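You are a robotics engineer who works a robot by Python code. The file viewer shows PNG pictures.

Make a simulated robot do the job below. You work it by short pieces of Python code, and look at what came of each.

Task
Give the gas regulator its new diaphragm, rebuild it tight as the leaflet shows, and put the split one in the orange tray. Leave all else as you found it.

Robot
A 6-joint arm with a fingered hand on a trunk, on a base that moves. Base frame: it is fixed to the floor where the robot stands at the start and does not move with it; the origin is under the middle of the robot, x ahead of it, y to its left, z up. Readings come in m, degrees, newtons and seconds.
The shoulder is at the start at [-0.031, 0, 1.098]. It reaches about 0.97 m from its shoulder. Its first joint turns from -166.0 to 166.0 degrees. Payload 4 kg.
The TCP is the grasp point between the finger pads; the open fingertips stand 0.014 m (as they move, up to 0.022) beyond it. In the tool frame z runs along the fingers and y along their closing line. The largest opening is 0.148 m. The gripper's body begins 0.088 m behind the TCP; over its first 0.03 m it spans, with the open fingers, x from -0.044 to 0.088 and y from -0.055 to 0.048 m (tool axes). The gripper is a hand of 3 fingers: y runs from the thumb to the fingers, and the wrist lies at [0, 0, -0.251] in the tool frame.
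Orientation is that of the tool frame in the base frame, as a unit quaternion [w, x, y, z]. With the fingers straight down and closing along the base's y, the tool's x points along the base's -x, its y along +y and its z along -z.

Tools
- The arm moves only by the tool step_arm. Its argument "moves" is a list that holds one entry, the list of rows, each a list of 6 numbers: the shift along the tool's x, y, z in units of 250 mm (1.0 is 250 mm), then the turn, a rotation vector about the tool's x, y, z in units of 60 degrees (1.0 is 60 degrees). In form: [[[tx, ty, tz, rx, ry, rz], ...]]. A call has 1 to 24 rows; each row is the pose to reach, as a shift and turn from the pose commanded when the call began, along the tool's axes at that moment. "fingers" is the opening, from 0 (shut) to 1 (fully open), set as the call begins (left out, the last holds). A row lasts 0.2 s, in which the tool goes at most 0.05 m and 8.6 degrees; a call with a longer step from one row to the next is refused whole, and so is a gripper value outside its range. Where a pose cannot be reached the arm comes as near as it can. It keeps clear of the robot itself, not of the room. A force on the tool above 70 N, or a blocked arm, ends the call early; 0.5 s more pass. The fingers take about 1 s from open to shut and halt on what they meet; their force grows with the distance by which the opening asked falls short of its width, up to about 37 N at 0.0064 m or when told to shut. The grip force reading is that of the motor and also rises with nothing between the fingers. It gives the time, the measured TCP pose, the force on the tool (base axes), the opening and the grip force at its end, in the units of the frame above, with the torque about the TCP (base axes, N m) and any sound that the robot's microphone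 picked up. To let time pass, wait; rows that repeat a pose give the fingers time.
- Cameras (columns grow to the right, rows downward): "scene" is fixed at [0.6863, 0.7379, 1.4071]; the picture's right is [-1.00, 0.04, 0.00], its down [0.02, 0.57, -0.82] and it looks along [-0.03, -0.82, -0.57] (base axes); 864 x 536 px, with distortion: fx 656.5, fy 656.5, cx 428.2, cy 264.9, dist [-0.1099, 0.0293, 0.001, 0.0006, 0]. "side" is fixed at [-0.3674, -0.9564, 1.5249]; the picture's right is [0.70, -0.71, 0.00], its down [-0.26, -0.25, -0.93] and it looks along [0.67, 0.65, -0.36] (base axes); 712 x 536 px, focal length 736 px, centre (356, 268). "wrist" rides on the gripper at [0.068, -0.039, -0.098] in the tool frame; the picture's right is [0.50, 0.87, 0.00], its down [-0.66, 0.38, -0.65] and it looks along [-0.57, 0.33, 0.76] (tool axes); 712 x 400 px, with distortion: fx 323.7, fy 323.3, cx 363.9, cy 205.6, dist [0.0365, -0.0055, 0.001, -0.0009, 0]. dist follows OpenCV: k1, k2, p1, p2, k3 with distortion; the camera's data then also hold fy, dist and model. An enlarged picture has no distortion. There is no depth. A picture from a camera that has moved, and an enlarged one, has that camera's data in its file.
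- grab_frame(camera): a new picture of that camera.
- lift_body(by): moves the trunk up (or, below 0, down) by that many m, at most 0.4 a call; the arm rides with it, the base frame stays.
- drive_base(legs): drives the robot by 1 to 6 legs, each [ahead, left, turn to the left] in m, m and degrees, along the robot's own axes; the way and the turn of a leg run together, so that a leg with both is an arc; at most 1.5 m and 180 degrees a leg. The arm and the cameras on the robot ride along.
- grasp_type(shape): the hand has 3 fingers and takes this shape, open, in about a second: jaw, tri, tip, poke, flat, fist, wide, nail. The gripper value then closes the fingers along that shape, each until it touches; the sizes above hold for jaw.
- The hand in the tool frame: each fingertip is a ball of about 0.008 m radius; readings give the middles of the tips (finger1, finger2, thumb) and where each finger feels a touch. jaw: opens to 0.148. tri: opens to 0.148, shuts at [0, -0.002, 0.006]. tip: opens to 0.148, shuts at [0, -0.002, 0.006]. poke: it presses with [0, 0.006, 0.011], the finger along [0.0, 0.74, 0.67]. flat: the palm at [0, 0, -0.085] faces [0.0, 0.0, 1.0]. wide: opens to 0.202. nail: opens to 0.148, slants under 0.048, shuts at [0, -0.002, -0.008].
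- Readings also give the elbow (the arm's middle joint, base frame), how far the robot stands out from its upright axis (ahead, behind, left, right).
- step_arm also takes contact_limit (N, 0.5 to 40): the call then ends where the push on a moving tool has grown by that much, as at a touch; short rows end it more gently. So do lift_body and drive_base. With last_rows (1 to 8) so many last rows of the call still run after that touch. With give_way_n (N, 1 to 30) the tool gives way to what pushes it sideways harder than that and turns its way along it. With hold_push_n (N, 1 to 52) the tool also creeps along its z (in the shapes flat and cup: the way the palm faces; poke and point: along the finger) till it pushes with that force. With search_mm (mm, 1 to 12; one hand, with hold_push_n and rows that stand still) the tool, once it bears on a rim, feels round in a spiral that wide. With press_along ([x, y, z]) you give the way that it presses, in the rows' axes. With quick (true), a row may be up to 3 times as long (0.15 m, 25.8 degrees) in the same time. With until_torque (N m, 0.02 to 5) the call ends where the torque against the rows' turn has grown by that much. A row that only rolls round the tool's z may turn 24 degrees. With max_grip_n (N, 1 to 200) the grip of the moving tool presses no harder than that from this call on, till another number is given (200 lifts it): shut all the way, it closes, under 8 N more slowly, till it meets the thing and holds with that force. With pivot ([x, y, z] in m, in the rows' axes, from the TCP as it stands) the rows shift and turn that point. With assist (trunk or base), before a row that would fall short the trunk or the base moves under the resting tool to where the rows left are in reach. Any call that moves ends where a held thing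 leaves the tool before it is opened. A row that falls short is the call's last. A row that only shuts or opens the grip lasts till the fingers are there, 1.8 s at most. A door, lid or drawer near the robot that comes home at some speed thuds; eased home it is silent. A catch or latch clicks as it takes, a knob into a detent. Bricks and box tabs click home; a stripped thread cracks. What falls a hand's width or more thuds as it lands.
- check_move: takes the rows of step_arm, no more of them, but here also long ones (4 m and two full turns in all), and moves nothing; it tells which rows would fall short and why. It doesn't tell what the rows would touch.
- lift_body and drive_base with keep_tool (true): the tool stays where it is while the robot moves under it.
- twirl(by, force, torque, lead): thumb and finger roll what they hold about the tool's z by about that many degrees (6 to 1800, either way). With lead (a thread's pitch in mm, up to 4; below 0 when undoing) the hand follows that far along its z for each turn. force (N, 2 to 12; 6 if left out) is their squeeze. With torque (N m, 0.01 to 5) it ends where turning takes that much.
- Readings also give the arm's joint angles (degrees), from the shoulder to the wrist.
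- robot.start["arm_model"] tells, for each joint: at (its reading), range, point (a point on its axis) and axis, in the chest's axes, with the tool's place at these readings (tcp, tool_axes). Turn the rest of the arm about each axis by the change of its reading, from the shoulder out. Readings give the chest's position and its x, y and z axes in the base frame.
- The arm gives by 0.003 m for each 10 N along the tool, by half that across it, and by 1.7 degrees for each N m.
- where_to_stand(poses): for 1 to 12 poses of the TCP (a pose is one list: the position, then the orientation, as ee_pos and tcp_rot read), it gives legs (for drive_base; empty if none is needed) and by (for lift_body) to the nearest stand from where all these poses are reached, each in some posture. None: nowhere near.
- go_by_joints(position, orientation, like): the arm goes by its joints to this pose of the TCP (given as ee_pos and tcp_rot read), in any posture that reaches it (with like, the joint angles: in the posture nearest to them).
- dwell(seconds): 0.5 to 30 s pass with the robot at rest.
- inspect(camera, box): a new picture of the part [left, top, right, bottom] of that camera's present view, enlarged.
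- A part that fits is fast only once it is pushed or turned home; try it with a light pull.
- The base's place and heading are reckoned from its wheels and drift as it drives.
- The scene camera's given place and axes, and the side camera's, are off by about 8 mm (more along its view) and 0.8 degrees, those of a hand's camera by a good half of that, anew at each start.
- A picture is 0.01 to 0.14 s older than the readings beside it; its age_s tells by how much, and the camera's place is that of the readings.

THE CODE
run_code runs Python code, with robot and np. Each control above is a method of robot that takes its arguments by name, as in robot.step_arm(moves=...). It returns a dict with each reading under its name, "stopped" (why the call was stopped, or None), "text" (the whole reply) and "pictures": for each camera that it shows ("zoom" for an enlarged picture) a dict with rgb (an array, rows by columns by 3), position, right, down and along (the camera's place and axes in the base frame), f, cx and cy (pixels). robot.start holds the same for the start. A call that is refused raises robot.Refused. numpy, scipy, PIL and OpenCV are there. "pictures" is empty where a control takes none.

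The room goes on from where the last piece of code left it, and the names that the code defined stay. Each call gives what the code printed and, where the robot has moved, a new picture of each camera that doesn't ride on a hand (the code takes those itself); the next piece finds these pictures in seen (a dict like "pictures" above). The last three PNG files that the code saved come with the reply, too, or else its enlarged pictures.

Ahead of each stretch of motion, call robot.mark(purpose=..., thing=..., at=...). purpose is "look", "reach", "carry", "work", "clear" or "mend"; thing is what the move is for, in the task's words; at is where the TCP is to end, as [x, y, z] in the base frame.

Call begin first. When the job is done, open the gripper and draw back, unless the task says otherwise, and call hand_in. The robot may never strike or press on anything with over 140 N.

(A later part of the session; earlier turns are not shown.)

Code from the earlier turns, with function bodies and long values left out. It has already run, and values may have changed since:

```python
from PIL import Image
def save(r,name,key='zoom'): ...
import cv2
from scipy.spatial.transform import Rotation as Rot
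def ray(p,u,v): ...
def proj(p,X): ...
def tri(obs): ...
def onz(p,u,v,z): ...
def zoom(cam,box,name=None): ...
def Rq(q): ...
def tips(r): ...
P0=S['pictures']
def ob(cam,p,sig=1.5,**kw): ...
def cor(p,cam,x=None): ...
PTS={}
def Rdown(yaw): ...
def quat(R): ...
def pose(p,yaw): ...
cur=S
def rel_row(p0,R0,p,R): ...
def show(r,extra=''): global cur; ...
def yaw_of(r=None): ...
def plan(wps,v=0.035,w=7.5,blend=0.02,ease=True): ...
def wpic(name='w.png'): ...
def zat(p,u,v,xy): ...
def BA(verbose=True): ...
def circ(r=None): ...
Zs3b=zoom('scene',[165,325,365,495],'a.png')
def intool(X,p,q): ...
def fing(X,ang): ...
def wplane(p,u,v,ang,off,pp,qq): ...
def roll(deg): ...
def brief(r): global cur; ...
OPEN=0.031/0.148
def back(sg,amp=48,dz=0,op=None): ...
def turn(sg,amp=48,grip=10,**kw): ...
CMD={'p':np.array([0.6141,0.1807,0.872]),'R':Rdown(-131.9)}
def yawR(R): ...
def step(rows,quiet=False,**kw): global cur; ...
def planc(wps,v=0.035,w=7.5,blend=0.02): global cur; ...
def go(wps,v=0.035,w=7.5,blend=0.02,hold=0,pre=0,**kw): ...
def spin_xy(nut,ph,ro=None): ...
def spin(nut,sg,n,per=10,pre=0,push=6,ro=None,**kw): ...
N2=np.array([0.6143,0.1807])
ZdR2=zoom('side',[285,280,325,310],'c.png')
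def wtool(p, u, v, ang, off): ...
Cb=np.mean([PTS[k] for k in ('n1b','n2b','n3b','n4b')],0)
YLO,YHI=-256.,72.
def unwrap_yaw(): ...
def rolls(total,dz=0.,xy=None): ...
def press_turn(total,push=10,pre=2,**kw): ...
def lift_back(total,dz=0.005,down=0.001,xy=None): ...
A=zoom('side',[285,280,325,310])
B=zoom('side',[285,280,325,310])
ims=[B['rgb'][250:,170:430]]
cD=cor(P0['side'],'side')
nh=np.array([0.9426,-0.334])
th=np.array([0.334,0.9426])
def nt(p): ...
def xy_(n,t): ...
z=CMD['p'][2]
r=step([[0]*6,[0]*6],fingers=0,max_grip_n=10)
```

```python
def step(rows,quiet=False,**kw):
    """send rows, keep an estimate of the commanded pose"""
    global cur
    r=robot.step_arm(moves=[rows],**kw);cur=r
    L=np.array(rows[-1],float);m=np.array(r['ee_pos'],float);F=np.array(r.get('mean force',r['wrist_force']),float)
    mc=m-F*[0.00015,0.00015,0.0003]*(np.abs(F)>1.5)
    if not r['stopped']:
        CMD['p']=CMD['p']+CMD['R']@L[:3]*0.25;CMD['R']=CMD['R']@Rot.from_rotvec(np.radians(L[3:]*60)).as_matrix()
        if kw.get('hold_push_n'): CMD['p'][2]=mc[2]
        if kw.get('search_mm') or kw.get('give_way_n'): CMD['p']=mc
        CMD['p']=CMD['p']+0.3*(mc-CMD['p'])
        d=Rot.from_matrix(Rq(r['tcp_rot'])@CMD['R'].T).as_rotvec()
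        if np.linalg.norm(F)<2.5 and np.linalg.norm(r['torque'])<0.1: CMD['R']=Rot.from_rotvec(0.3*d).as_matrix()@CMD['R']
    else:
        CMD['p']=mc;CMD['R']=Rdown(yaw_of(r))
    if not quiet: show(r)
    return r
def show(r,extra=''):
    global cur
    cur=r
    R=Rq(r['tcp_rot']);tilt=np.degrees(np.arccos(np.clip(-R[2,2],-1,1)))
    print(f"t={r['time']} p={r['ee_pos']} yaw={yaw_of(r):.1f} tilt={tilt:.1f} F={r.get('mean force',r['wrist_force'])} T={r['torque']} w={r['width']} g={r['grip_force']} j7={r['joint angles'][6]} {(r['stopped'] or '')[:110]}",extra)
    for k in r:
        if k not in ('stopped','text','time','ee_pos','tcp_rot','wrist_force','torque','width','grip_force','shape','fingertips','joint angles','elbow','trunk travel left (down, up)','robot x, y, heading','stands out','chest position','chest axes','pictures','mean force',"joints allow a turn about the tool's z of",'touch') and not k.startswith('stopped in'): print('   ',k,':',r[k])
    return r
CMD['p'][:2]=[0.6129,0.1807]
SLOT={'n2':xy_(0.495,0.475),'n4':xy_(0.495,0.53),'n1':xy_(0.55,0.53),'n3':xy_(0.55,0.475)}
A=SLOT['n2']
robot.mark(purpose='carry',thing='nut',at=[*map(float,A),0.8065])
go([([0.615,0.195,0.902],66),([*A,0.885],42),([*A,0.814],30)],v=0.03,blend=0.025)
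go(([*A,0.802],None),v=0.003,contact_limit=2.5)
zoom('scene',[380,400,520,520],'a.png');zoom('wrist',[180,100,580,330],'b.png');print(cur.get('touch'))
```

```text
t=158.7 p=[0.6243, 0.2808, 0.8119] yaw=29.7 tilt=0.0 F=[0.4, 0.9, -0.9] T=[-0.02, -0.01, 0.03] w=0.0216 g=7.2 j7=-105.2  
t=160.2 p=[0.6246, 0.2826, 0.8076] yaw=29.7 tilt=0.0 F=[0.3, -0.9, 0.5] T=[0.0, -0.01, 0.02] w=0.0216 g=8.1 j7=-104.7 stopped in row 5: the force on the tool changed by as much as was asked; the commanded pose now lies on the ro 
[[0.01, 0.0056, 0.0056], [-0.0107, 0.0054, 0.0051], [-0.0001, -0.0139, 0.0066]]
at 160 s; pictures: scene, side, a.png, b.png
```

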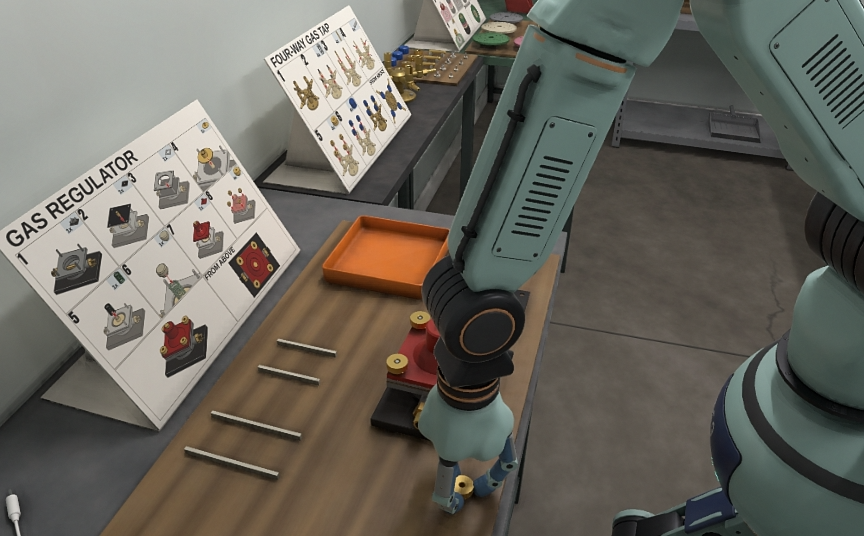

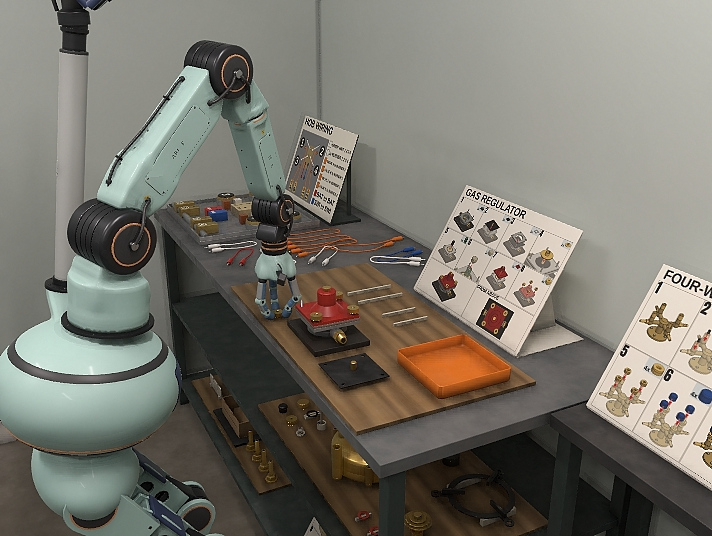

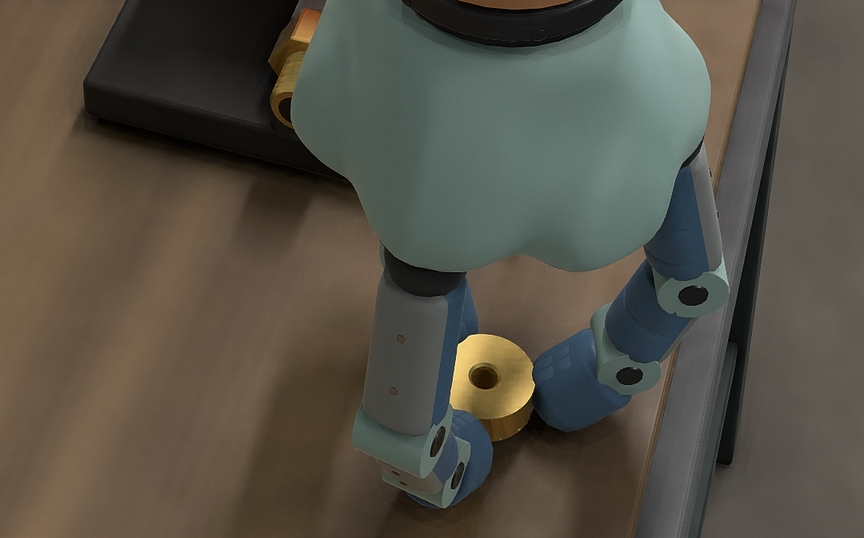

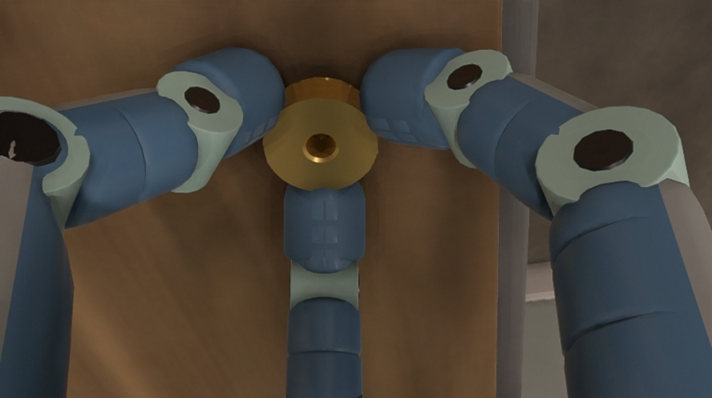

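```python
NUT={k:PTS[k+'b'][:2].copy() for k in ('n1','n2','n3','n4')};CEN=Cb[:2].copy()
PUT={'n2':np.array(cur['ee_pos'])}
def mid_yaw(k,near):
    d=CEN-NUT[k];y=np.degrees(np.arctan2(d[1],d[0]))+30
    return y+120*np.round((near-y)/120)
def L3(xy,z): return [float(xy[0]),float(xy[1]),float(z)]
def to_nut(k,y0):
    p=CMD['p'].copy();N=NUT[k]
    robot.mark(purpose='clear',thing='nut',at=L3(p,0.86))
    go([(L3(p,0.83),None)],pre=1,v=0.02,fingers=0.036/0.148,quiet=True)
    robot.mark(purpose='reach',thing='nut',at=L3(N,0.872))
    go([(L3(p+0.1*(np.r_[N,0]-p),0.94),y0+0.6*(yawR(CMD['R'])-y0)),(L3(N,0.94),y0),(L3(N,0.895),y0)],v=0.035,blend=0.018,quiet=True)
    e=N-np.array(cur['ee_pos'][:2])
    go([(L3(N,0.8725),y0)],v=0.009,hold=1)
y0=mid_yaw('n4',20)-24;print(y0)
to_nut('n4',y0)
Zw18=zoom('wrist',[180,100,580,330],'a.png')
r=step([[0]*6,[0]*6],fingers=0,max_grip_n=25);circ()
robot.mark(purpose='work',thing='nut',at=L3(NUT['n4'],0.8725))
r=step([roll(2*k) for k in range(1,13)],until_torque=0.2);print(r['fingertips'],r['stopped'])
```

```text
0.6410281695427784
t=165.9 p=[0.6673, 0.0721, 0.8726] yaw=0.9 tilt=0.3 F=[-0.1, 0.1, 0.0] T=[0.0, 0.0, 0.03] w=0.0346 g=0.0 j7=-112.9  
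t=167.2 p=[0.668, 0.0728, 0.8731] yaw=0.9 tilt=0.2 F=[0.19, 0.21, 0.06] T=[0.02, 0.01, -0.01] w=0.0239 g=15.0 j7=-112.9  
circle tool [ 3.9343 -2.4786] r 19.0 base [0.6641 0.0703 0.8678]
t=170.0 p=[0.6668, 0.0736, 0.8708] yaw=24.7 tilt=0.2 F=[4.3, 5.7, -0.2] T=[0.05, -0.01, -0.04] w=0.0242 g=25.0 j7=-136.7  
[[0.0158, 0.0093, 0.0043], [-0.0116, 0.0069, 0.0045], [0.0001, -0.0184, 0.0049]] None
at 170 s; pictures: scene, side, a.png
```

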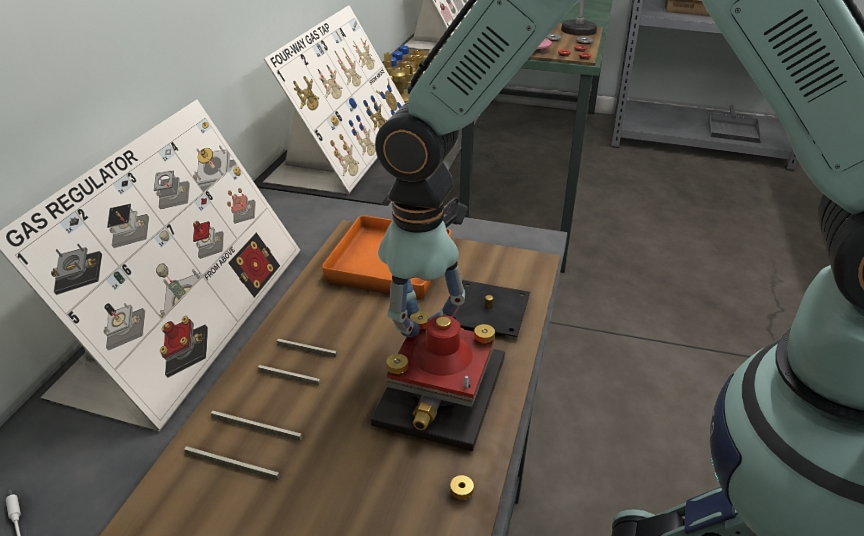

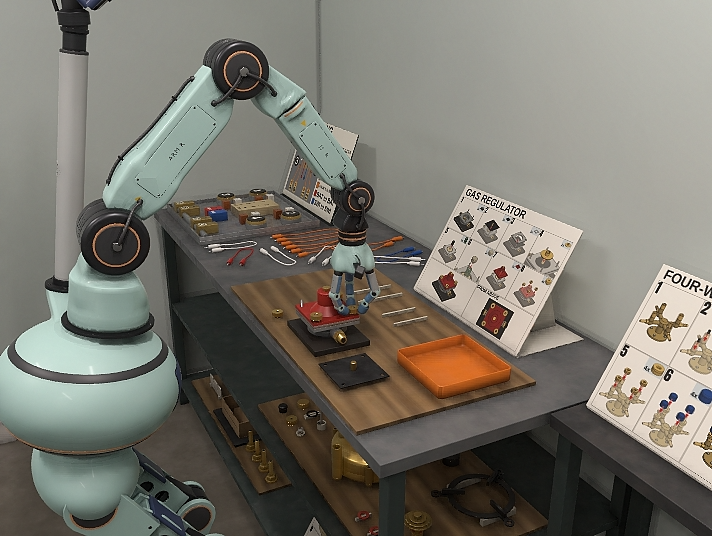

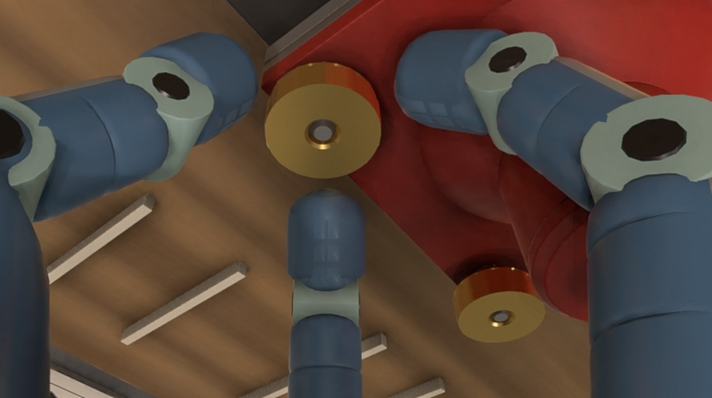

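```python
KF={'P':1e-6}
def step(rows,quiet=False,**kw):
    """send rows, keep an estimate of the pose that the present command yields without load"""
    global cur
    r=robot.step_arm(moves=[rows],**kw);cur=r
    L=np.array(rows[-1],float);m=np.array(r['ee_pos'],float);F=np.array(r.get('mean force',r['wrist_force']),float)
    mc=m-F*[0.00015,0.00015,0.0003]*(np.linalg.norm(F)>1.8)
    if not r['stopped']:
        CMD['p']=CMD['p']+CMD['R']@L[:3]*0.25;CMD['R']=CMD['R']@Rot.from_rotvec(np.radians(L[3:]*60)).as_matrix()
        if kw.get('hold_push_n'): CMD['p'][2]=mc[2]
        KF['P']+=0.0004**2+(0.02*np.linalg.norm(L[:3])*0.25)**2
        if kw.get('search_mm') or kw.get('give_way_n'): KF['P']+=1e-4
        K=KF['P']/(KF['P']+0.0007**2);CMD['p']=CMD['p']+K*(mc-CMD['p']);KF['P']*=1-K
        d=Rot.from_matrix(Rq(r['tcp_rot'])@CMD['R'].T).as_rotvec()
        if np.linalg.norm(F)<2.5 and np.linalg.norm(r['torque'])<0.1: CMD['R']=Rot.from_rotvec(0.4*d).as_matrix()@CMD['R']
    else:
        CMD['p']=mc;CMD['R']=Rq(r['tcp_rot']);KF['P']=0.001**2
    if not quiet: show(r)
    return r
CMD['p'][:2]=[0.6674,0.0727];NUT['n4']=np.array([0.6643,0.0706])
J=166.
def j7(): return cur['joint angles'][6]
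def flat(): return Rdown(yawR(CMD['R']))
def nut_h(k,name=None):
    cD=cor(P0['side'],'side');u,v=proj(cD,L3(NUT[k],0.868))[0]
    return zoom('side',[u-16,v-14,u+16,v+10],name)['rgb']
def spin_off(k,n=7):
    N=NUT[k];ims=[]
    robot.mark(purpose='work',thing='nut',at=L3(N,0.892))
    go([(L3(N,0.8895),flat())],pre=1,v=0.01,fingers=OPEN,quiet=True)
    r=step([[0]*6]+rolls(-(J-j7()),xy=None),fingers=0,max_grip_n=10,quiet=True)
    for i in range(n):
        tot=j7()+J
        if i==n-1:
            ye=yawR(CMD['R'])+tot;m=mid_yaw(k,ye-60+22)
            if ye>m+22: tot-=ye-(m+22)
        r=press_turn(tot);print(brief(r))
        ims.append(cv2.resize(nut_h(k),None,fx=0.3,fy=0.3,interpolation=cv2.INTER_AREA))
        if r['stopped'] or i==n-1: break
        r=lift_back(-(J-j7()),xy=N)
        if r['stopped']: print(brief(r));break
    Image.fromarray(np.hstack(ims)).save('c.png')
spin_off('n4')
```

```text
t=180.5 p=[0.663, 0.07, 0.8866] yaw=54 F=[1.3, -1.1, 9.4] Tz=0.01 w=0.0004 g=9.8  
t=187.7 p=[0.6624, 0.0709, 0.8875] yaw=54 F=[-2.0, 1.3, 9.7] Tz=-0.08 w=0.0004 g=10.1  
t=194.9 p=[0.6631, 0.0709, 0.8881] yaw=55 F=[-2.7, 2.6, 11.4] Tz=-0.01 w=0.0004 g=10.1  
t=202.0 p=[0.6634, 0.0706, 0.8895] yaw=54 F=[-3.9, 3.0, 11.5] Tz=-0.02 w=0.0004 g=10.1  
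t=209.2 p=[0.6621, 0.071, 0.8895] yaw=54 F=[-4.0, 1.7, 10.9] Tz=-0.06 w=0.0004 g=10.3  
t=216.5 p=[0.6657, 0.0702, 0.8915] yaw=54 F=[-0.9, 2.3, 10.0] Tz=-0.04 w=0.0004 g=9.6  
t=223.6 p=[0.6649, 0.0704, 0.8901] yaw=46 F=[-1.2, 1.1, 9.7] Tz=-0.03 w=0.0004 g=10.3
at 224 s; pictures: scene, side, c.png
```

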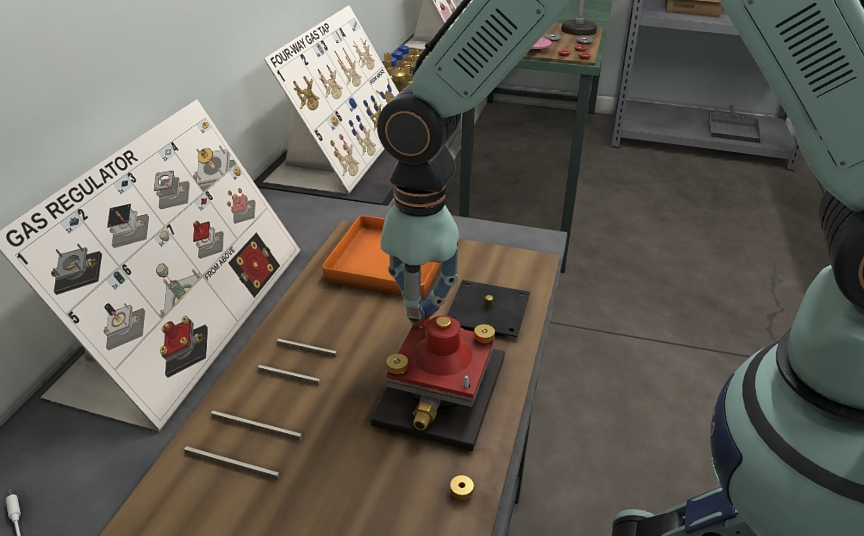

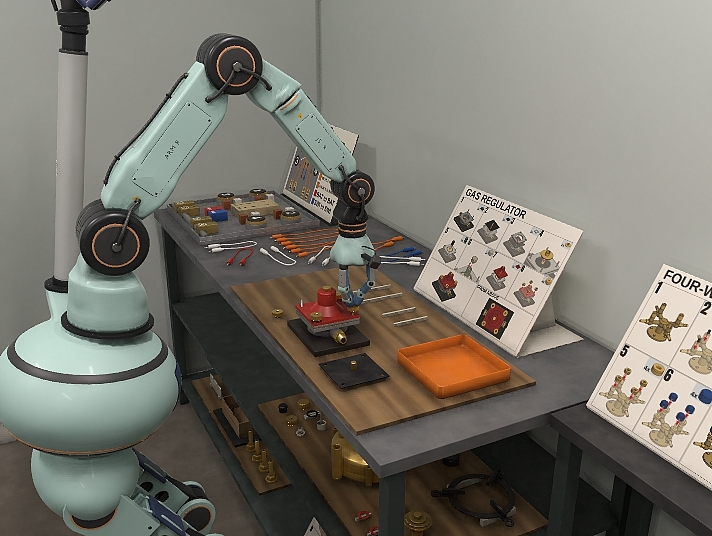

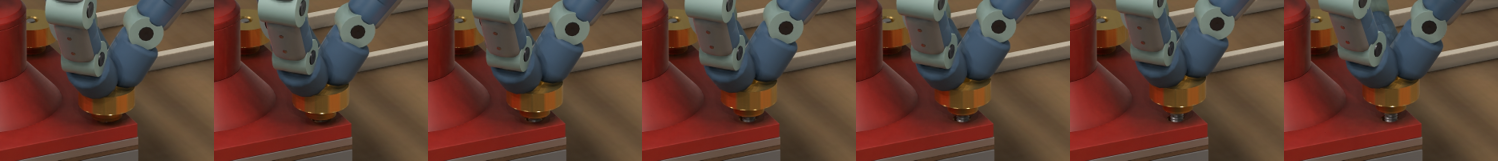

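```python
def lift_nut(k):
    N=NUT[k]
    robot.mark(purpose='reach',thing='nut',at=L3(N,0.877))
    go([(L3(N,CMD['p'][2]+0.006),flat())],fingers=0.034/0.148,hold=2,quiet=True)
    go([(L3(N,0.877),None)],v=0.008,quiet=True)
    r=step([[0]*6,[0]*6],fingers=0,max_grip_n=10);circ()
    robot.mark(purpose='work',thing='nut',at=L3(N,0.893))
    return go([(L3(CMD['p'],0.893),None)],v=0.004,contact_limit=4)
def put_nut(k,yaw,via=None):
    A=SLOT[k];p=CMD['p'].copy();y=yawR(CMD['R'])
    robot.mark(purpose='carry',thing='nut',at=L3(A,0.807))
    go([(L3(p,0.935),y)]+(via or [])+[(L3(A,0.925),yaw),(L3(A,0.82),yaw)],v=0.04,blend=0.02,quiet=True)
    go((L3(A,0.803),None),v=0.004,contact_limit=2.5)
    PUT[k]=np.array(cur['ee_pos'])
r=lift_nut('n4')
if not r['stopped'] and r['width']>0.015:
    put_nut('n4',10)
    y0=mid_yaw('n1',0)-24;print(y0)
    to_nut('n1',y0)
    Zw19=zoom('wrist',[180,100,580,330],'a.png')
    r=step([[0]*6,[0]*6],fingers=0,max_grip_n=20);circ()
    robot.mark(purpose='work',thing='nut',at=L3(NUT['n1'],0.8725))
    r=step([roll(2*k) for k in range(1,13)],until_torque=0.1);print(r['fingertips'],r['stopped'])
```

```text
t=227.2 p=[0.6634, 0.0705, 0.8765] yaw=46.4 tilt=0.2 F=[0.39, -0.6, -0.02] T=[-0.01, 0.0, -0.01] w=0.02 g=6.8 j7=-158.8  
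circle tool [ 1.2998 -1.1972] r 18.3 base [0.6634 0.0687 0.8699]
t=228.7 p=[0.6659, 0.0716, 0.8922] yaw=46.4 tilt=0.2 F=[0.5, -0.5, -0.6] T=[-0.02, 0.02, -0.01] w=0.0209 g=7.1 j7=-158.8  
t=233.3 p=[0.6441, 0.3346, 0.8042] yaw=10.1 tilt=0.2 F=[-0.1, 0.4, 2.1] T=[0.0, 0.01, 0.01] w=0.0204 g=8.7 j7=-76.9 stopped in row 6: the force on the tool changed by as much as was asked; the commanded pose now lies on the ro 
-30.06453884369361
t=238.7 p=[0.6924, 0.1505, 0.873] yaw=-30.1 tilt=0.3 F=[0.1, -0.5, 0.0] T=[-0.01, -0.01, -0.02] w=0.0356 g=0.1 j7=-68.9  
t=240.0 p=[0.6914, 0.1508, 0.8712] yaw=-30.3 tilt=0.4 F=[-0.27, -0.45, 0.32] T=[-0.01, -0.02, -0.02] w=0.0204 g=13.9 j7=-68.9  
circle tool [-3.4084  0.6846] r 18.0 base [0.6946 0.1497 0.8654]
t=242.8 p=[0.6914, 0.1484, 0.8718] yaw=-6.3 tilt=0.1 F=[-3.6, -0.2, 4.6] T=[-0.04, -0.01, -0.02] w=0.0205 g=20.5 j7=-93.6  
[[0.0133, 0.0081, 0.0046], [-0.0186, 0.0093, 0.005], [0.0001, -0.017, 0.006]] None
at 243 s; pictures: scene, side, a.png
```

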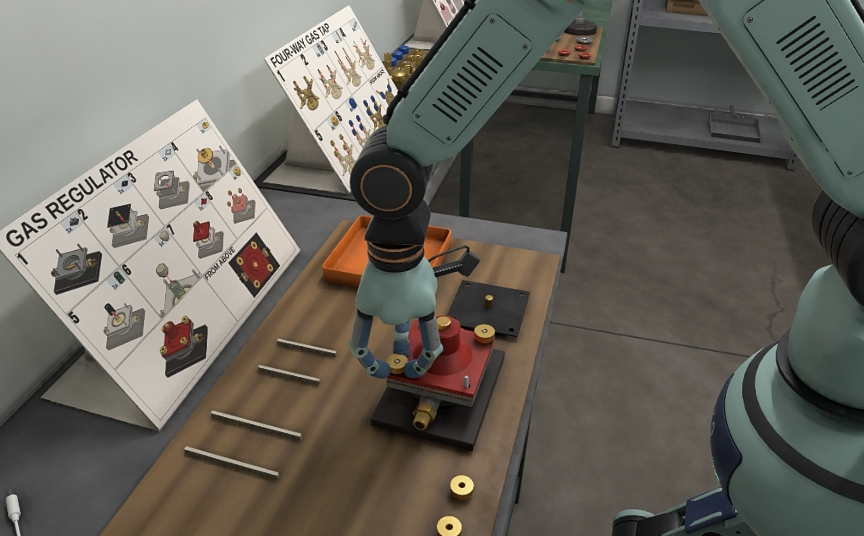

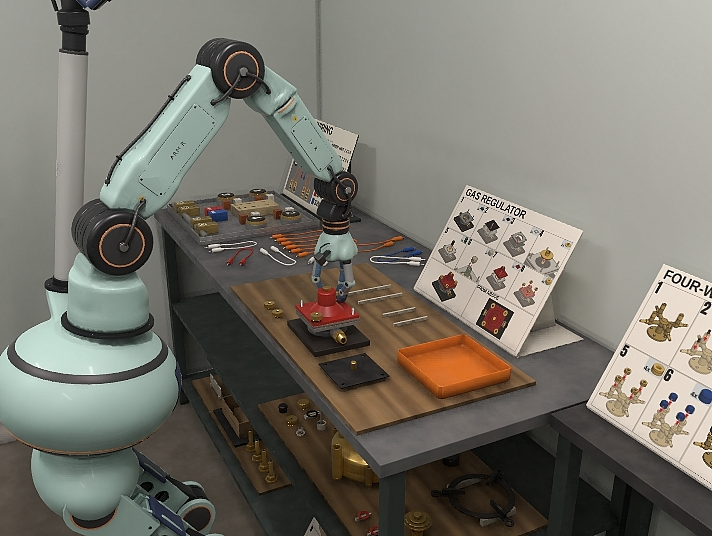

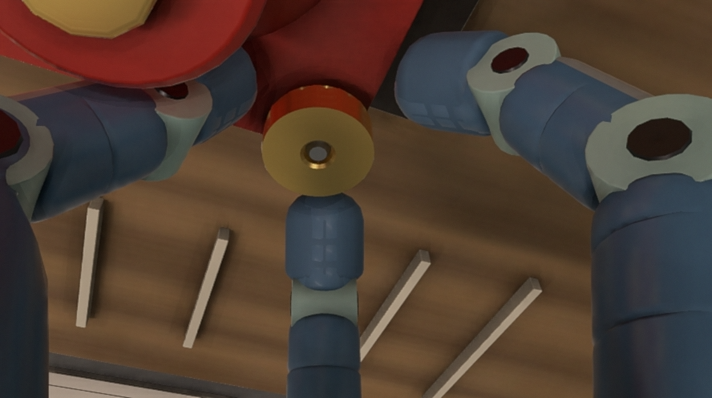

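```python
LOG=[];RAW={'p':np.zeros(3)}
_step0=step
def step(rows,quiet=False,**kw):
    d=CMD['R']@np.array(rows[-1],float)[:3]*0.25;want=CMD['p']+d
    r=_step0(rows,quiet,**kw);RAW['p']=RAW['p']+d
    LOG.append((r['time'],RAW['p'].copy(),want,np.array(r['ee_pos']),np.array(r['chest position']),r['joint angles'],bool(r['stopped'] or kw.get('hold_push_n'))))
    return r
NUT['n1']=np.array([0.6946,0.1500])
spin_off('n1')
r=lift_nut('n1')
```

```text
t=252.9 p=[0.6952, 0.1492, 0.887] yaw=66 F=[-0.8, -2.1, 10.4] Tz=-0.03 w=0.0 g=9.7  
t=260.0 p=[0.6959, 0.1486, 0.888] yaw=65 F=[1.2, -1.8, 12.7] Tz=-0.03 w=0.0 g=5.2  
t=267.0 p=[0.6948, 0.1493, 0.8887] yaw=66 F=[-0.2, -1.9, 10.4] Tz=0.0 w=0.0 g=10.0  
t=274.2 p=[0.6953, 0.1488, 0.8905] yaw=66 F=[1.1, -1.4, 9.0] Tz=-0.06 w=0.0 g=6.7  
t=281.3 p=[0.6948, 0.1496, 0.8902] yaw=66 F=[0.5, -2.7, 10.3] Tz=-0.05 w=0.0 g=10.0  
t=288.5 p=[0.6958, 0.1497, 0.8911] yaw=66 F=[1.9, -0.6, 9.6] Tz=0.0 w=0.0 g=9.7  
t=295.2 p=[0.6945, 0.1488, 0.8913] yaw=16 F=[-0.9, -1.1, 10.8] Tz=0.0 w=0.0 g=10.1  
t=298.7 p=[0.6934, 0.1505, 0.8757] yaw=15.7 tilt=0.0 F=[-0.03, -0.29, 0.06] T=[0.01, 0.01, -0.01] w=0.0208 g=6.8 j7=-115.8  
circle tool [-0.1195 -0.0028] r 18.6 base [0.6935 0.1505 0.8696]
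t=300.3 p=[0.6964, 0.1479, 0.8953] yaw=15.7 tilt=0.0 F=[0.7, 0.0, 0.1] T=[0.0, -0.02, 0.01] w=0.0212 g=6.9 j7=-116.0
at 300 s; pictures: scene, side, c.png
```

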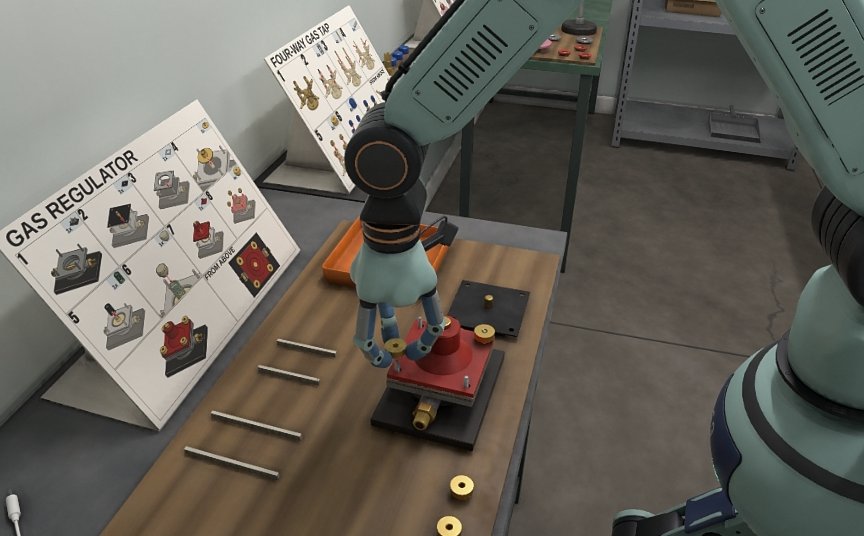

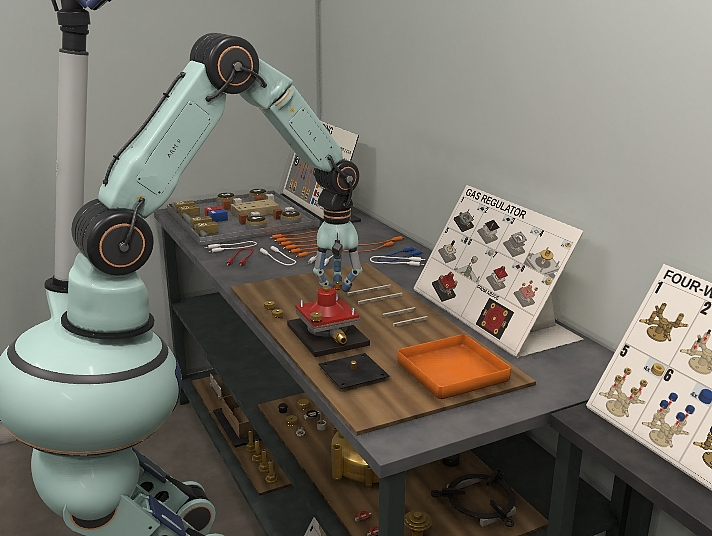

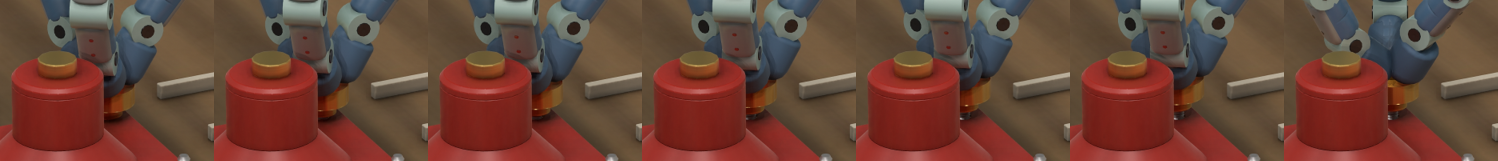

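```python
put_nut('n1',-30)
k='n3';N=NUT[k];p=CMD['p'].copy()
robot.mark(purpose='clear',thing='nut',at=L3(p,0.83))
go([(L3(p,0.83),None)],pre=1,v=0.02,fingers=0.036/0.148,quiet=True)
robot.mark(purpose='reach',thing='nut',at=L3(N,0.889))
go([(L3(p[:2]+0.1*(N-p[:2]),0.94),-55),(L3(N,0.94),-120),(L3(N,0.905),-135)],v=0.035,w=8,blend=0.018,fingers=0,max_grip_n=10)
go([(L3(N,0.8895),-150)],v=0.009)
def spin_off2(k,n=7):
    N=NUT[k];ims=[]
    robot.mark(purpose='work',thing='nut',at=L3(N,0.892))
    for i in range(n):
        tot=j7()+J
        if i==n-1:
            ye=yawR(CMD['R'])+tot;m=mid_yaw(k,ye-60+22)
            if ye>m+22: tot-=ye-(m+22)
        r=press_turn(tot);print(brief(r))
        ims.append(cv2.resize(nut_h(k),None,fx=0.3,fy=0.3,interpolation=cv2.INTER_AREA))
        if r['stopped'] or i==n-1: break
        r=lift_back(-(J-j7()),xy=N)
        if r['stopped']: print(brief(r));break
    Image.fromarray(np.hstack(ims)).save('c.png')
r=step(rolls(-(J-j7()),xy=N),quiet=True)
spin_off2('n3')
for l in LOG: print(l[0],np.round((l[3]-l[1]-LOG[0][3]+LOG[0][1])*1000,1),np.round((l[3]-l[2])*1000,1),l[4],l[6])
```

```text
t=304.7 p=[0.6954, 0.3165, 0.8049] yaw=-30.0 tilt=0.1 F=[0.0, -0.2, 0.3] T=[0.01, -0.02, -0.03] w=0.0216 g=10.2 j7=-44.3 stopped in row 6: the force on the tool changed by as much as was asked; the commanded pose now lies on the ro 
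t=309.9 p=[0.5825, 0.101, 0.9067] yaw=-135.0 tilt=0.2 F=[0.1, -0.1, 0.0] T=[-0.02, 0.05, -0.03] w=0.0002 g=10.1 j7=22.0  
t=311.2 p=[0.5845, 0.0997, 0.8867] yaw=-149.9 tilt=0.1 F=[-0.5, -0.4, 0.0] T=[-0.02, -0.04, -0.01] w=0.0002 g=9.7 j7=36.9  
t=316.9 p=[0.5853, 0.1014, 0.8862] yaw=54 F=[-1.0, -0.2, 8.4] Tz=-0.01 w=0.0002 g=9.7  
t=324.3 p=[0.5844, 0.1017, 0.8877] yaw=54 F=[-1.0, 0.1, 10.9] Tz=-0.04 w=0.0002 g=10.1  
t=331.4 p=[0.583, 0.1015, 0.8874] yaw=53 F=[-1.0, 0.2, 11.7] Tz=0.03 w=0.0002 g=10.1  
t=338.9 p=[0.5846, 0.1009, 0.8896] yaw=53 F=[-1.6, -0.3, 9.8] Tz=-0.02 w=0.0002 g=9.9  
t=346.3 p=[0.5835, 0.1015, 0.8893] yaw=55 F=[-1.4, -0.5, 10.3] Tz=-0.04 w=0.0002 g=9.7  
t=353.7 p=[0.584, 0.1014, 0.8893] yaw=53 F=[-0.8, 1.0, 10.9] Tz=-0.03 w=0.0002 g=10.3  
t=361.2 p=[0.5835, 0.1013, 0.8918] yaw=53 F=[0.9, 0.6, 11.3] Tz=-0.03 w=0.0002 g=10.5  
245.4 [ 0. -0.  0.] [-0.5  1.3 -1.2] [0.194  0.257  1.1019] False
249.2 [ 0.1 -0.2 -0.3] [-0.1  0.4 -0.9] [0.1939 0.257  1.1018] False
252.9 [ 1.1 -2.1 -1.3] [ 0.9 -1.7 -1.5] [0.1934 0.2568 1.1018] True
256.3 [ 0.7 -1.5 -4.9] [ 0.1 -0.5 -0.5] [0.194  0.257  1.1019] False
260.0 [ 1.9 -2.4 -4.3] [ 1.3 -1.2  0.3] [0.1935 0.2569 1.1019] True
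263.4 [-1.   0.5 -7.4] [-2.2  2.1  0.7] [0.1937 0.257  1.1019] False
267.0 [ 1.4 -2.3 -7.6] [ 1.1 -1.7  0.5] [0.1935 0.2569 1.1018] True
270.5 [  0.5  -2.  -11.2] [-0.3 -0.8 -0.5] [0.1939 0.257  1.1019] False
274.2 [ 1.5 -2.4 -9.8] [ 0.8 -0.8  1.1] [0.1934 0.2569 1.1018] True
277.7 [  0.4  -0.6 -14.3] [-0.5  1.3 -1.8] [0.1938 0.257  1.1019] False
281.3 [  1.1  -2.3 -14.1] [ 0.4 -1.  -0.8] [0.1936 0.2568 1.1019] True
284.8 [ -0.8  -2.  -17.3] [-1.7 -0.5 -0.1] [0.1939 0.2569 1.1019] False
288.5 [  2.1  -1.8 -17.2] [ 2.  -0.1  0.3] [0.1936 0.2571 1.1018] True
291.9 [  0.7  -2.6 -20.7] [-0.1 -0.9 -0.6] [0.1939 0.2569 1.1019] False
295.2 [  0.7  -2.9 -21. ] [-0.1 -0.8 -0.7] [0.1921 0.2567 1.1028] True
296.1 [  0.9  -1.6 -24.9] [ 0.1  0.8 -0.7] [0.1947 0.2559 1.1018] False
297.3 [ -0.4  -1.4 -25.7] [-1.3  0.6 -1.2] [0.1948 0.2559 1.1019] False
298.7 [ -0.3  -1.5 -25.8] [-0.6  0.2 -0.7] [0.1948 0.2558 1.1019] False
300.3 [  2.7  -4.1 -23.1] [ 2.7 -2.5  2.3] [0.1948 0.2559 1.1018] False
302.9 [  1.2  -1.5 -24.2] [-0.2  1.4  0.1] [0.1948 0.2559 1.1019] False
304.7 [  1.1  -0.9 -22.3] [-0.1  0.6  1.9] [0.1947 0.2559 1.1018] True
306.4 [  1.7  -2.  -22.3] [ 0.6 -1.1  0. ] [0.1948 0.2559 1.1018] False
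309.9 [  0.1  -1.8 -20.6] [-1.5 -0.1  1.7] [0.1947 0.2558 1.1019] False
311.2 [  0.6  -3.1 -23.4] [ 0.5 -1.4 -2.8] [0.1948 0.2559 1.1019] False
313.0 [  1.6  -1.7 -21.5] [1.2 0.9 0.8] [0.1947 0.2558 1.1019] False
316.9 [  1.7  -2.3 -23.9] [ 0.7 -0.1 -2. ] [0.1943 0.256  1.1018] True
320.4 [  0.9  -2.2 -27.1] [-0.4  0.  -0.7] [0.1947 0.2559 1.1018] False
324.3 [  1.7  -1.6 -26.4] [0.6 0.6 0.3] [0.1942 0.2561 1.1018] True
327.7 [  0.7  -1.5 -31.1] [-0.8  0.4 -1.4] [0.1947 0.2559 1.1019] False
331.4 [  0.5  -1.5 -30.7] [-0.7  0.2 -0.1] [0.1942 0.256  1.1018] True
335.1 [ -0.4  -0.9 -34. ] [-1.3  0.7  0.2] [0.1947 0.2559 1.1019] False
338.9 [  1.5  -1.8 -32.5] [ 1.2 -0.5  1.6] [0.1942 0.2561 1.1018] True
342.3 [  0.   -1.4 -36.8] [-0.9  0.  -1.4] [0.1947 0.256  1.1019] False
346.3 [  0.4  -1.  -36.8] [-0.1  0.4 -0.8] [0.1942 0.2561 1.1018] True
349.8 [ -0.1  -0.5 -40.5] [-0.7  0.7 -0.6] [0.1944 0.2559 1.1019] False
353.7 [  0.6  -0.9 -40.8] [ 0.2 -0.  -0.2] [0.1925 0.2571 1.1027] True
357.4 [  1.   -0.9 -44.4] [ 0.5  0.  -0.3] [0.1952 0.2565 1.1025] False
361.2 [  0.   -0.7 -42.3] [-0.7  0.2  1.9] [0.1948 0.2568 1.1024] True
at 361 s; pictures: scene, side, c.png
```

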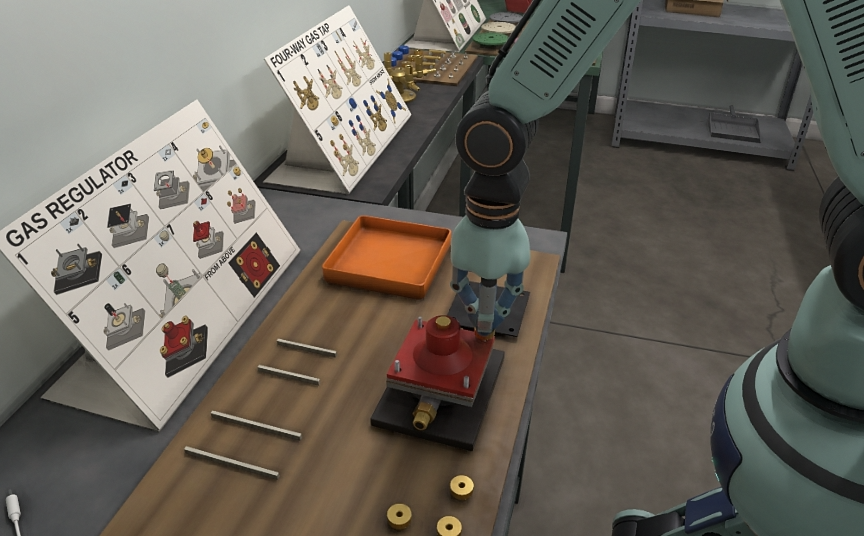

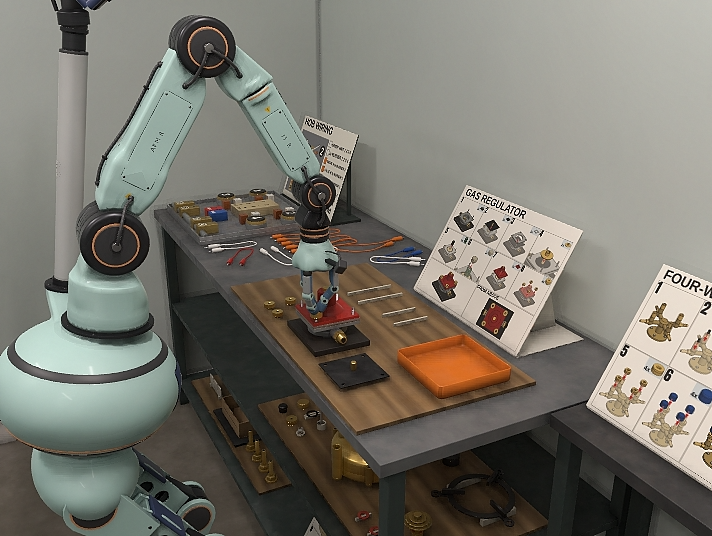

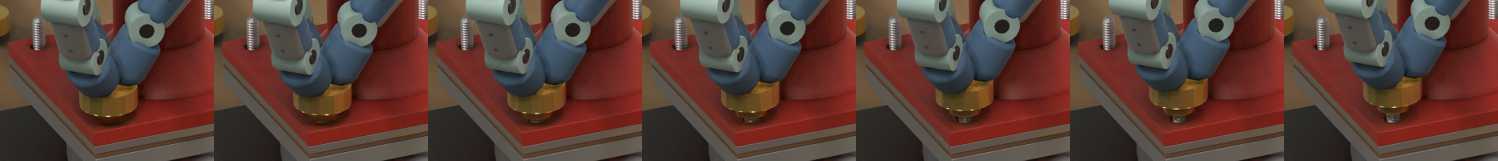

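```python
r=lift_nut('n3')
if not r['stopped'] and r['width']>0.015:
    put_nut('n3',15)
Zs20=zoom('scene',[365,300,505,430],'a.png');Zd20=zoom('side',[280,275,380,360],'b.png')
```

```text
t=364.4 p=[0.5852, 0.101, 0.8772] yaw=53.3 tilt=0.2 F=[-0.11, -0.49, 0.05] T=[0.0, -0.01, 0.01] w=0.0217 g=7.0 j7=-165.5  
circle tool [ 1.2647 -0.6272] r 18.6 base [0.5849 0.0996 0.8714]
t=365.7 p=[0.5831, 0.1003, 0.8913] yaw=53.3 tilt=0.2 F=[0.3, 0.3, -0.6] T=[-0.02, 0.01, -0.01] w=0.0205 g=6.9 j7=-165.7  
t=369.9 p=[0.677, 0.2634, 0.8068] yaw=15.2 tilt=0.3 F=[0.3, 0.3, 0.8] T=[0.01, 0.01, -0.01] w=0.0226 g=8.8 j7=-96.1 stopped in row 6: the force on the tool changed by as much as was asked; the commanded pose now lies on the ro
at 370 s; pictures: scene, side, a.png, b.png
```

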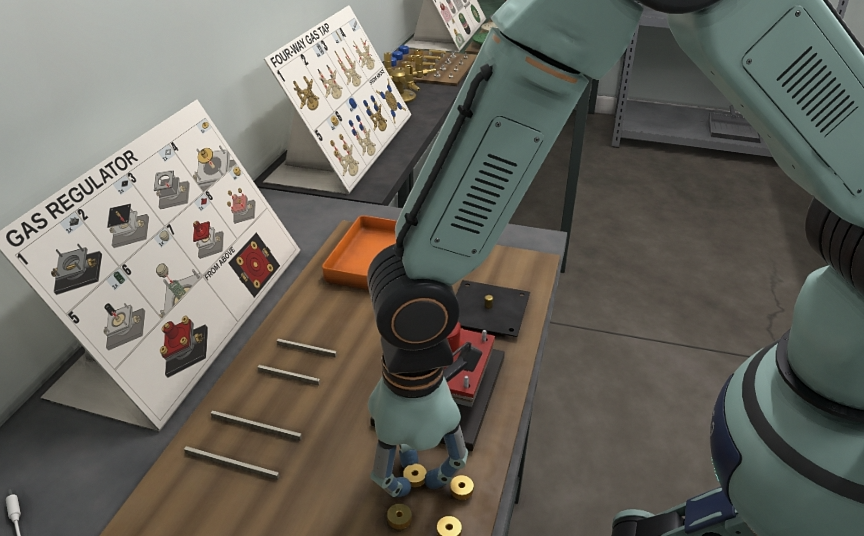

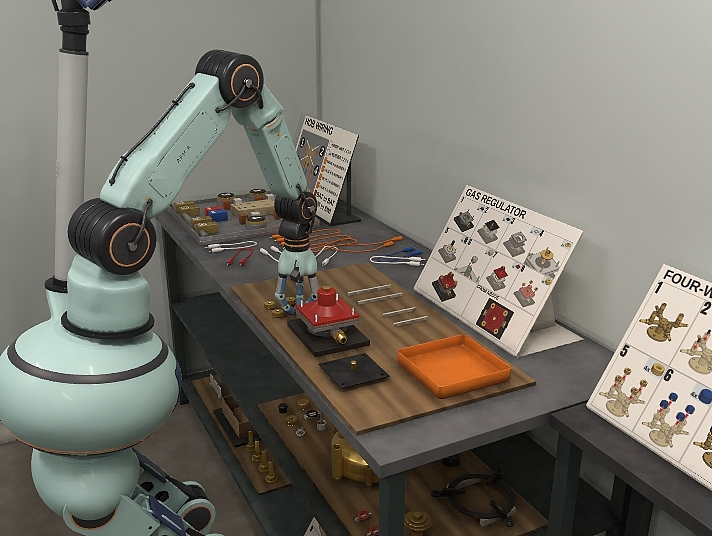

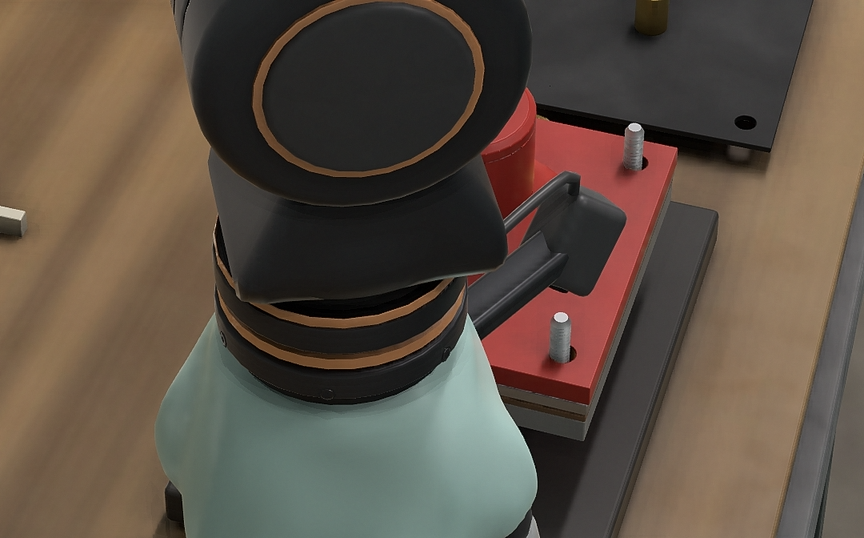

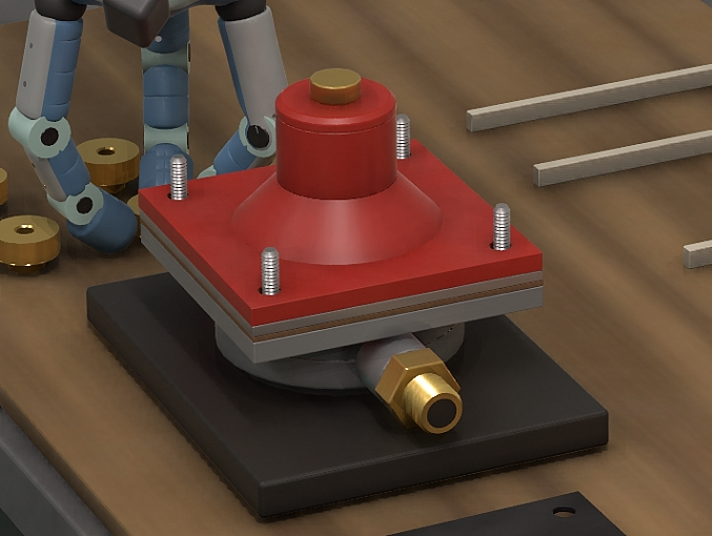

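```python
cs=cor(Zs3b,'scene')
bars={k:onz(cs,*uv,0.798) for k,uv in dict(a1=(477,462),a2=(184,384),b1=(549,339),b2=(271,270),d1=(607,169),d2=(420,127),e1=(658,83),e2=(480,46)).items()}
LB=np.mean([bars[k] for k in ('a1','a2','b1','b2')],0);SB=np.mean([bars[k] for k in ('d1','d2','e1','e2')],0);print(LB,SB,{k:nt(v) for k,v in bars.items()},PTS['a1'],PTS['d1'])
p=CMD['p'].copy()
robot.mark(purpose='clear',thing='nut',at=L3(p,0.83))
go([(L3(p,0.835),None)],pre=1,v=0.02,fingers=0.036/0.148,quiet=True)
robot.mark(purpose='reach',thing='red cover',at=L3(CEN,0.894))
go([(L3(p[:2]+[0,0.003],0.90),0),(L3(p[:2]+0.15*(CEN-p[:2]),0.945),-15),(L3(CEN,0.945),-51),(L3(CEN,0.925),-51)],v=0.035,blend=0.015,fingers=0.058/0.148)
go([(L3(CEN,0.894),-51)],v=0.012,hold=1)
W20=wpic('a.png')
r=step([[0]*6,[0]*6],fingers=0,max_grip_n=15);circ()
W21=wpic('b.png')
```

```text
[0.8808 0.2051 0.798 ] [0.8309 0.065  0.798 ] {'a1': array([0.7001, 0.5173]), 'a2': array([0.8236, 0.5174]), 'b1': array([0.7   , 0.4576]), 'b2': array([0.8232, 0.4577]), 'd1': array([0.7169, 0.3666]), 'd2': array([0.806 , 0.3666]), 'e1': array([0.7174, 0.3106]), 'e2': array([0.8056, 0.3112])} [0.8354 0.2553 0.7981] [0.8005 0.1079 0.798 ]
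t=374.2 p=[0.64, 0.1245, 0.923] yaw=-50.8 tilt=0.2 F=[0.5, 0.4, 0.7] T=[0.0, 0.03, -0.02] w=0.0578 g=0.0 j7=-54.9  
t=375.3 p=[0.6373, 0.128, 0.8949] yaw=-50.8 tilt=0.2 F=[-0.5, -0.1, 0.1] T=[-0.03, -0.02, 0.08] w=0.0578 g=0.2 j7=-54.6  
t=376.8 p=[0.6375, 0.1281, 0.8949] yaw=-50.8 tilt=0.2 F=[0.12, 0.09, 0.11] T=[-0.03, -0.03, -0.02] w=0.0398 g=10.3 j7=-54.5  
circle tool [-2.1283 -1.5158] r 26.6 base [0.6377 0.1255 0.8895]
at 377 s; pictures: scene, side, a.png, b.png
```

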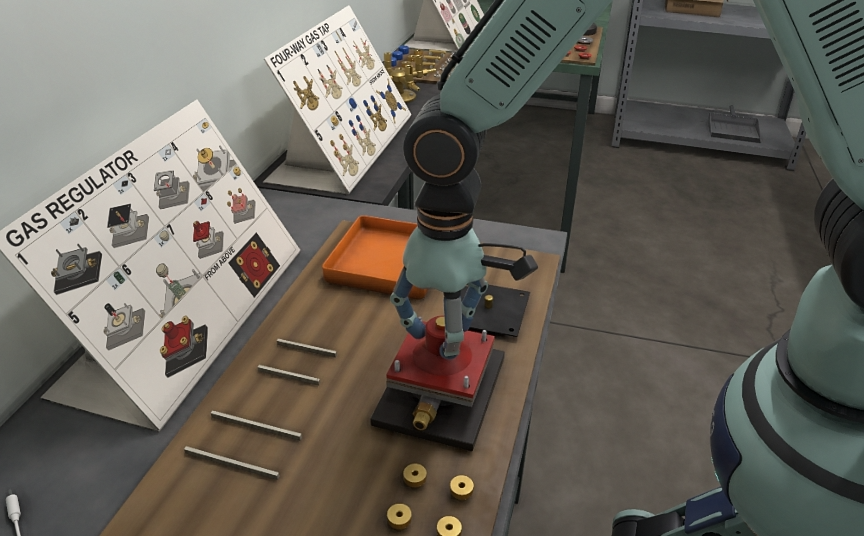

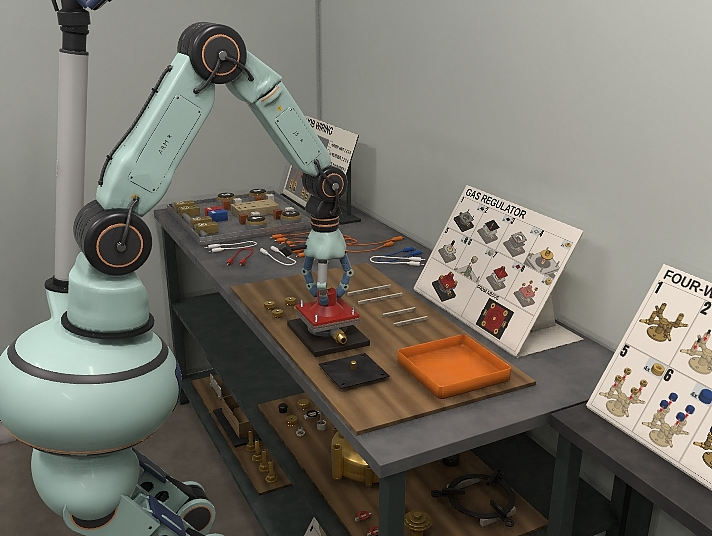

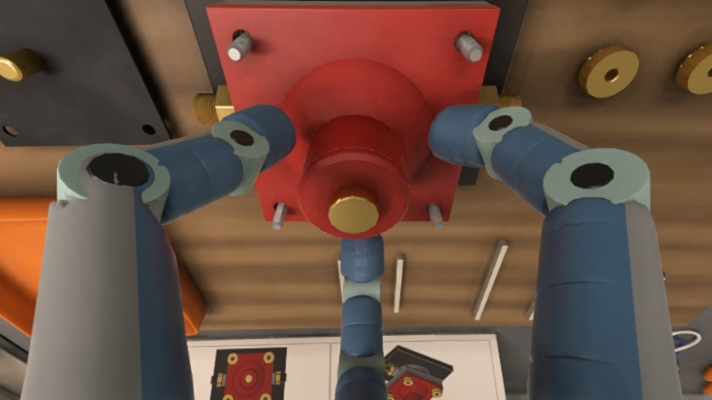

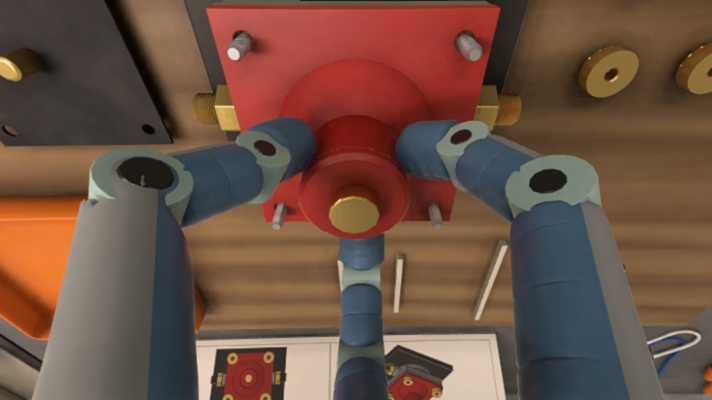

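```python
Zw22=zoom('wrist',[190,0,520,245])
robot.mark(purpose='carry',thing='red cover',at=L3(LB,0.8445))
go([(L3(CEN-[0.0005,0],0.900),-51),(L3(CEN-[0.0005,0],0.965),-51)],v=0.006,blend=0.002,contact_limit=12);circ()
W22=wpic('a.png');Zd22=zoom('side',[280,235,380,345],'b.png');Zs22=zoom('scene',[365,270,505,430],'c.png')
```

```text
t=380.3 p=[0.6404, 0.1244, 0.9662] yaw=-50.8 tilt=0.2 F=[0.4, -0.1, -2.1] T=[-0.01, 0.01, -0.05] w=0.0404 g=14.8 j7=-55.0  
circle tool [-2.0835 -2.1266] r 25.9 base [0.6401 0.1215 0.9613]
at 380 s; pictures: scene, side, a.png, b.png, c.png
```

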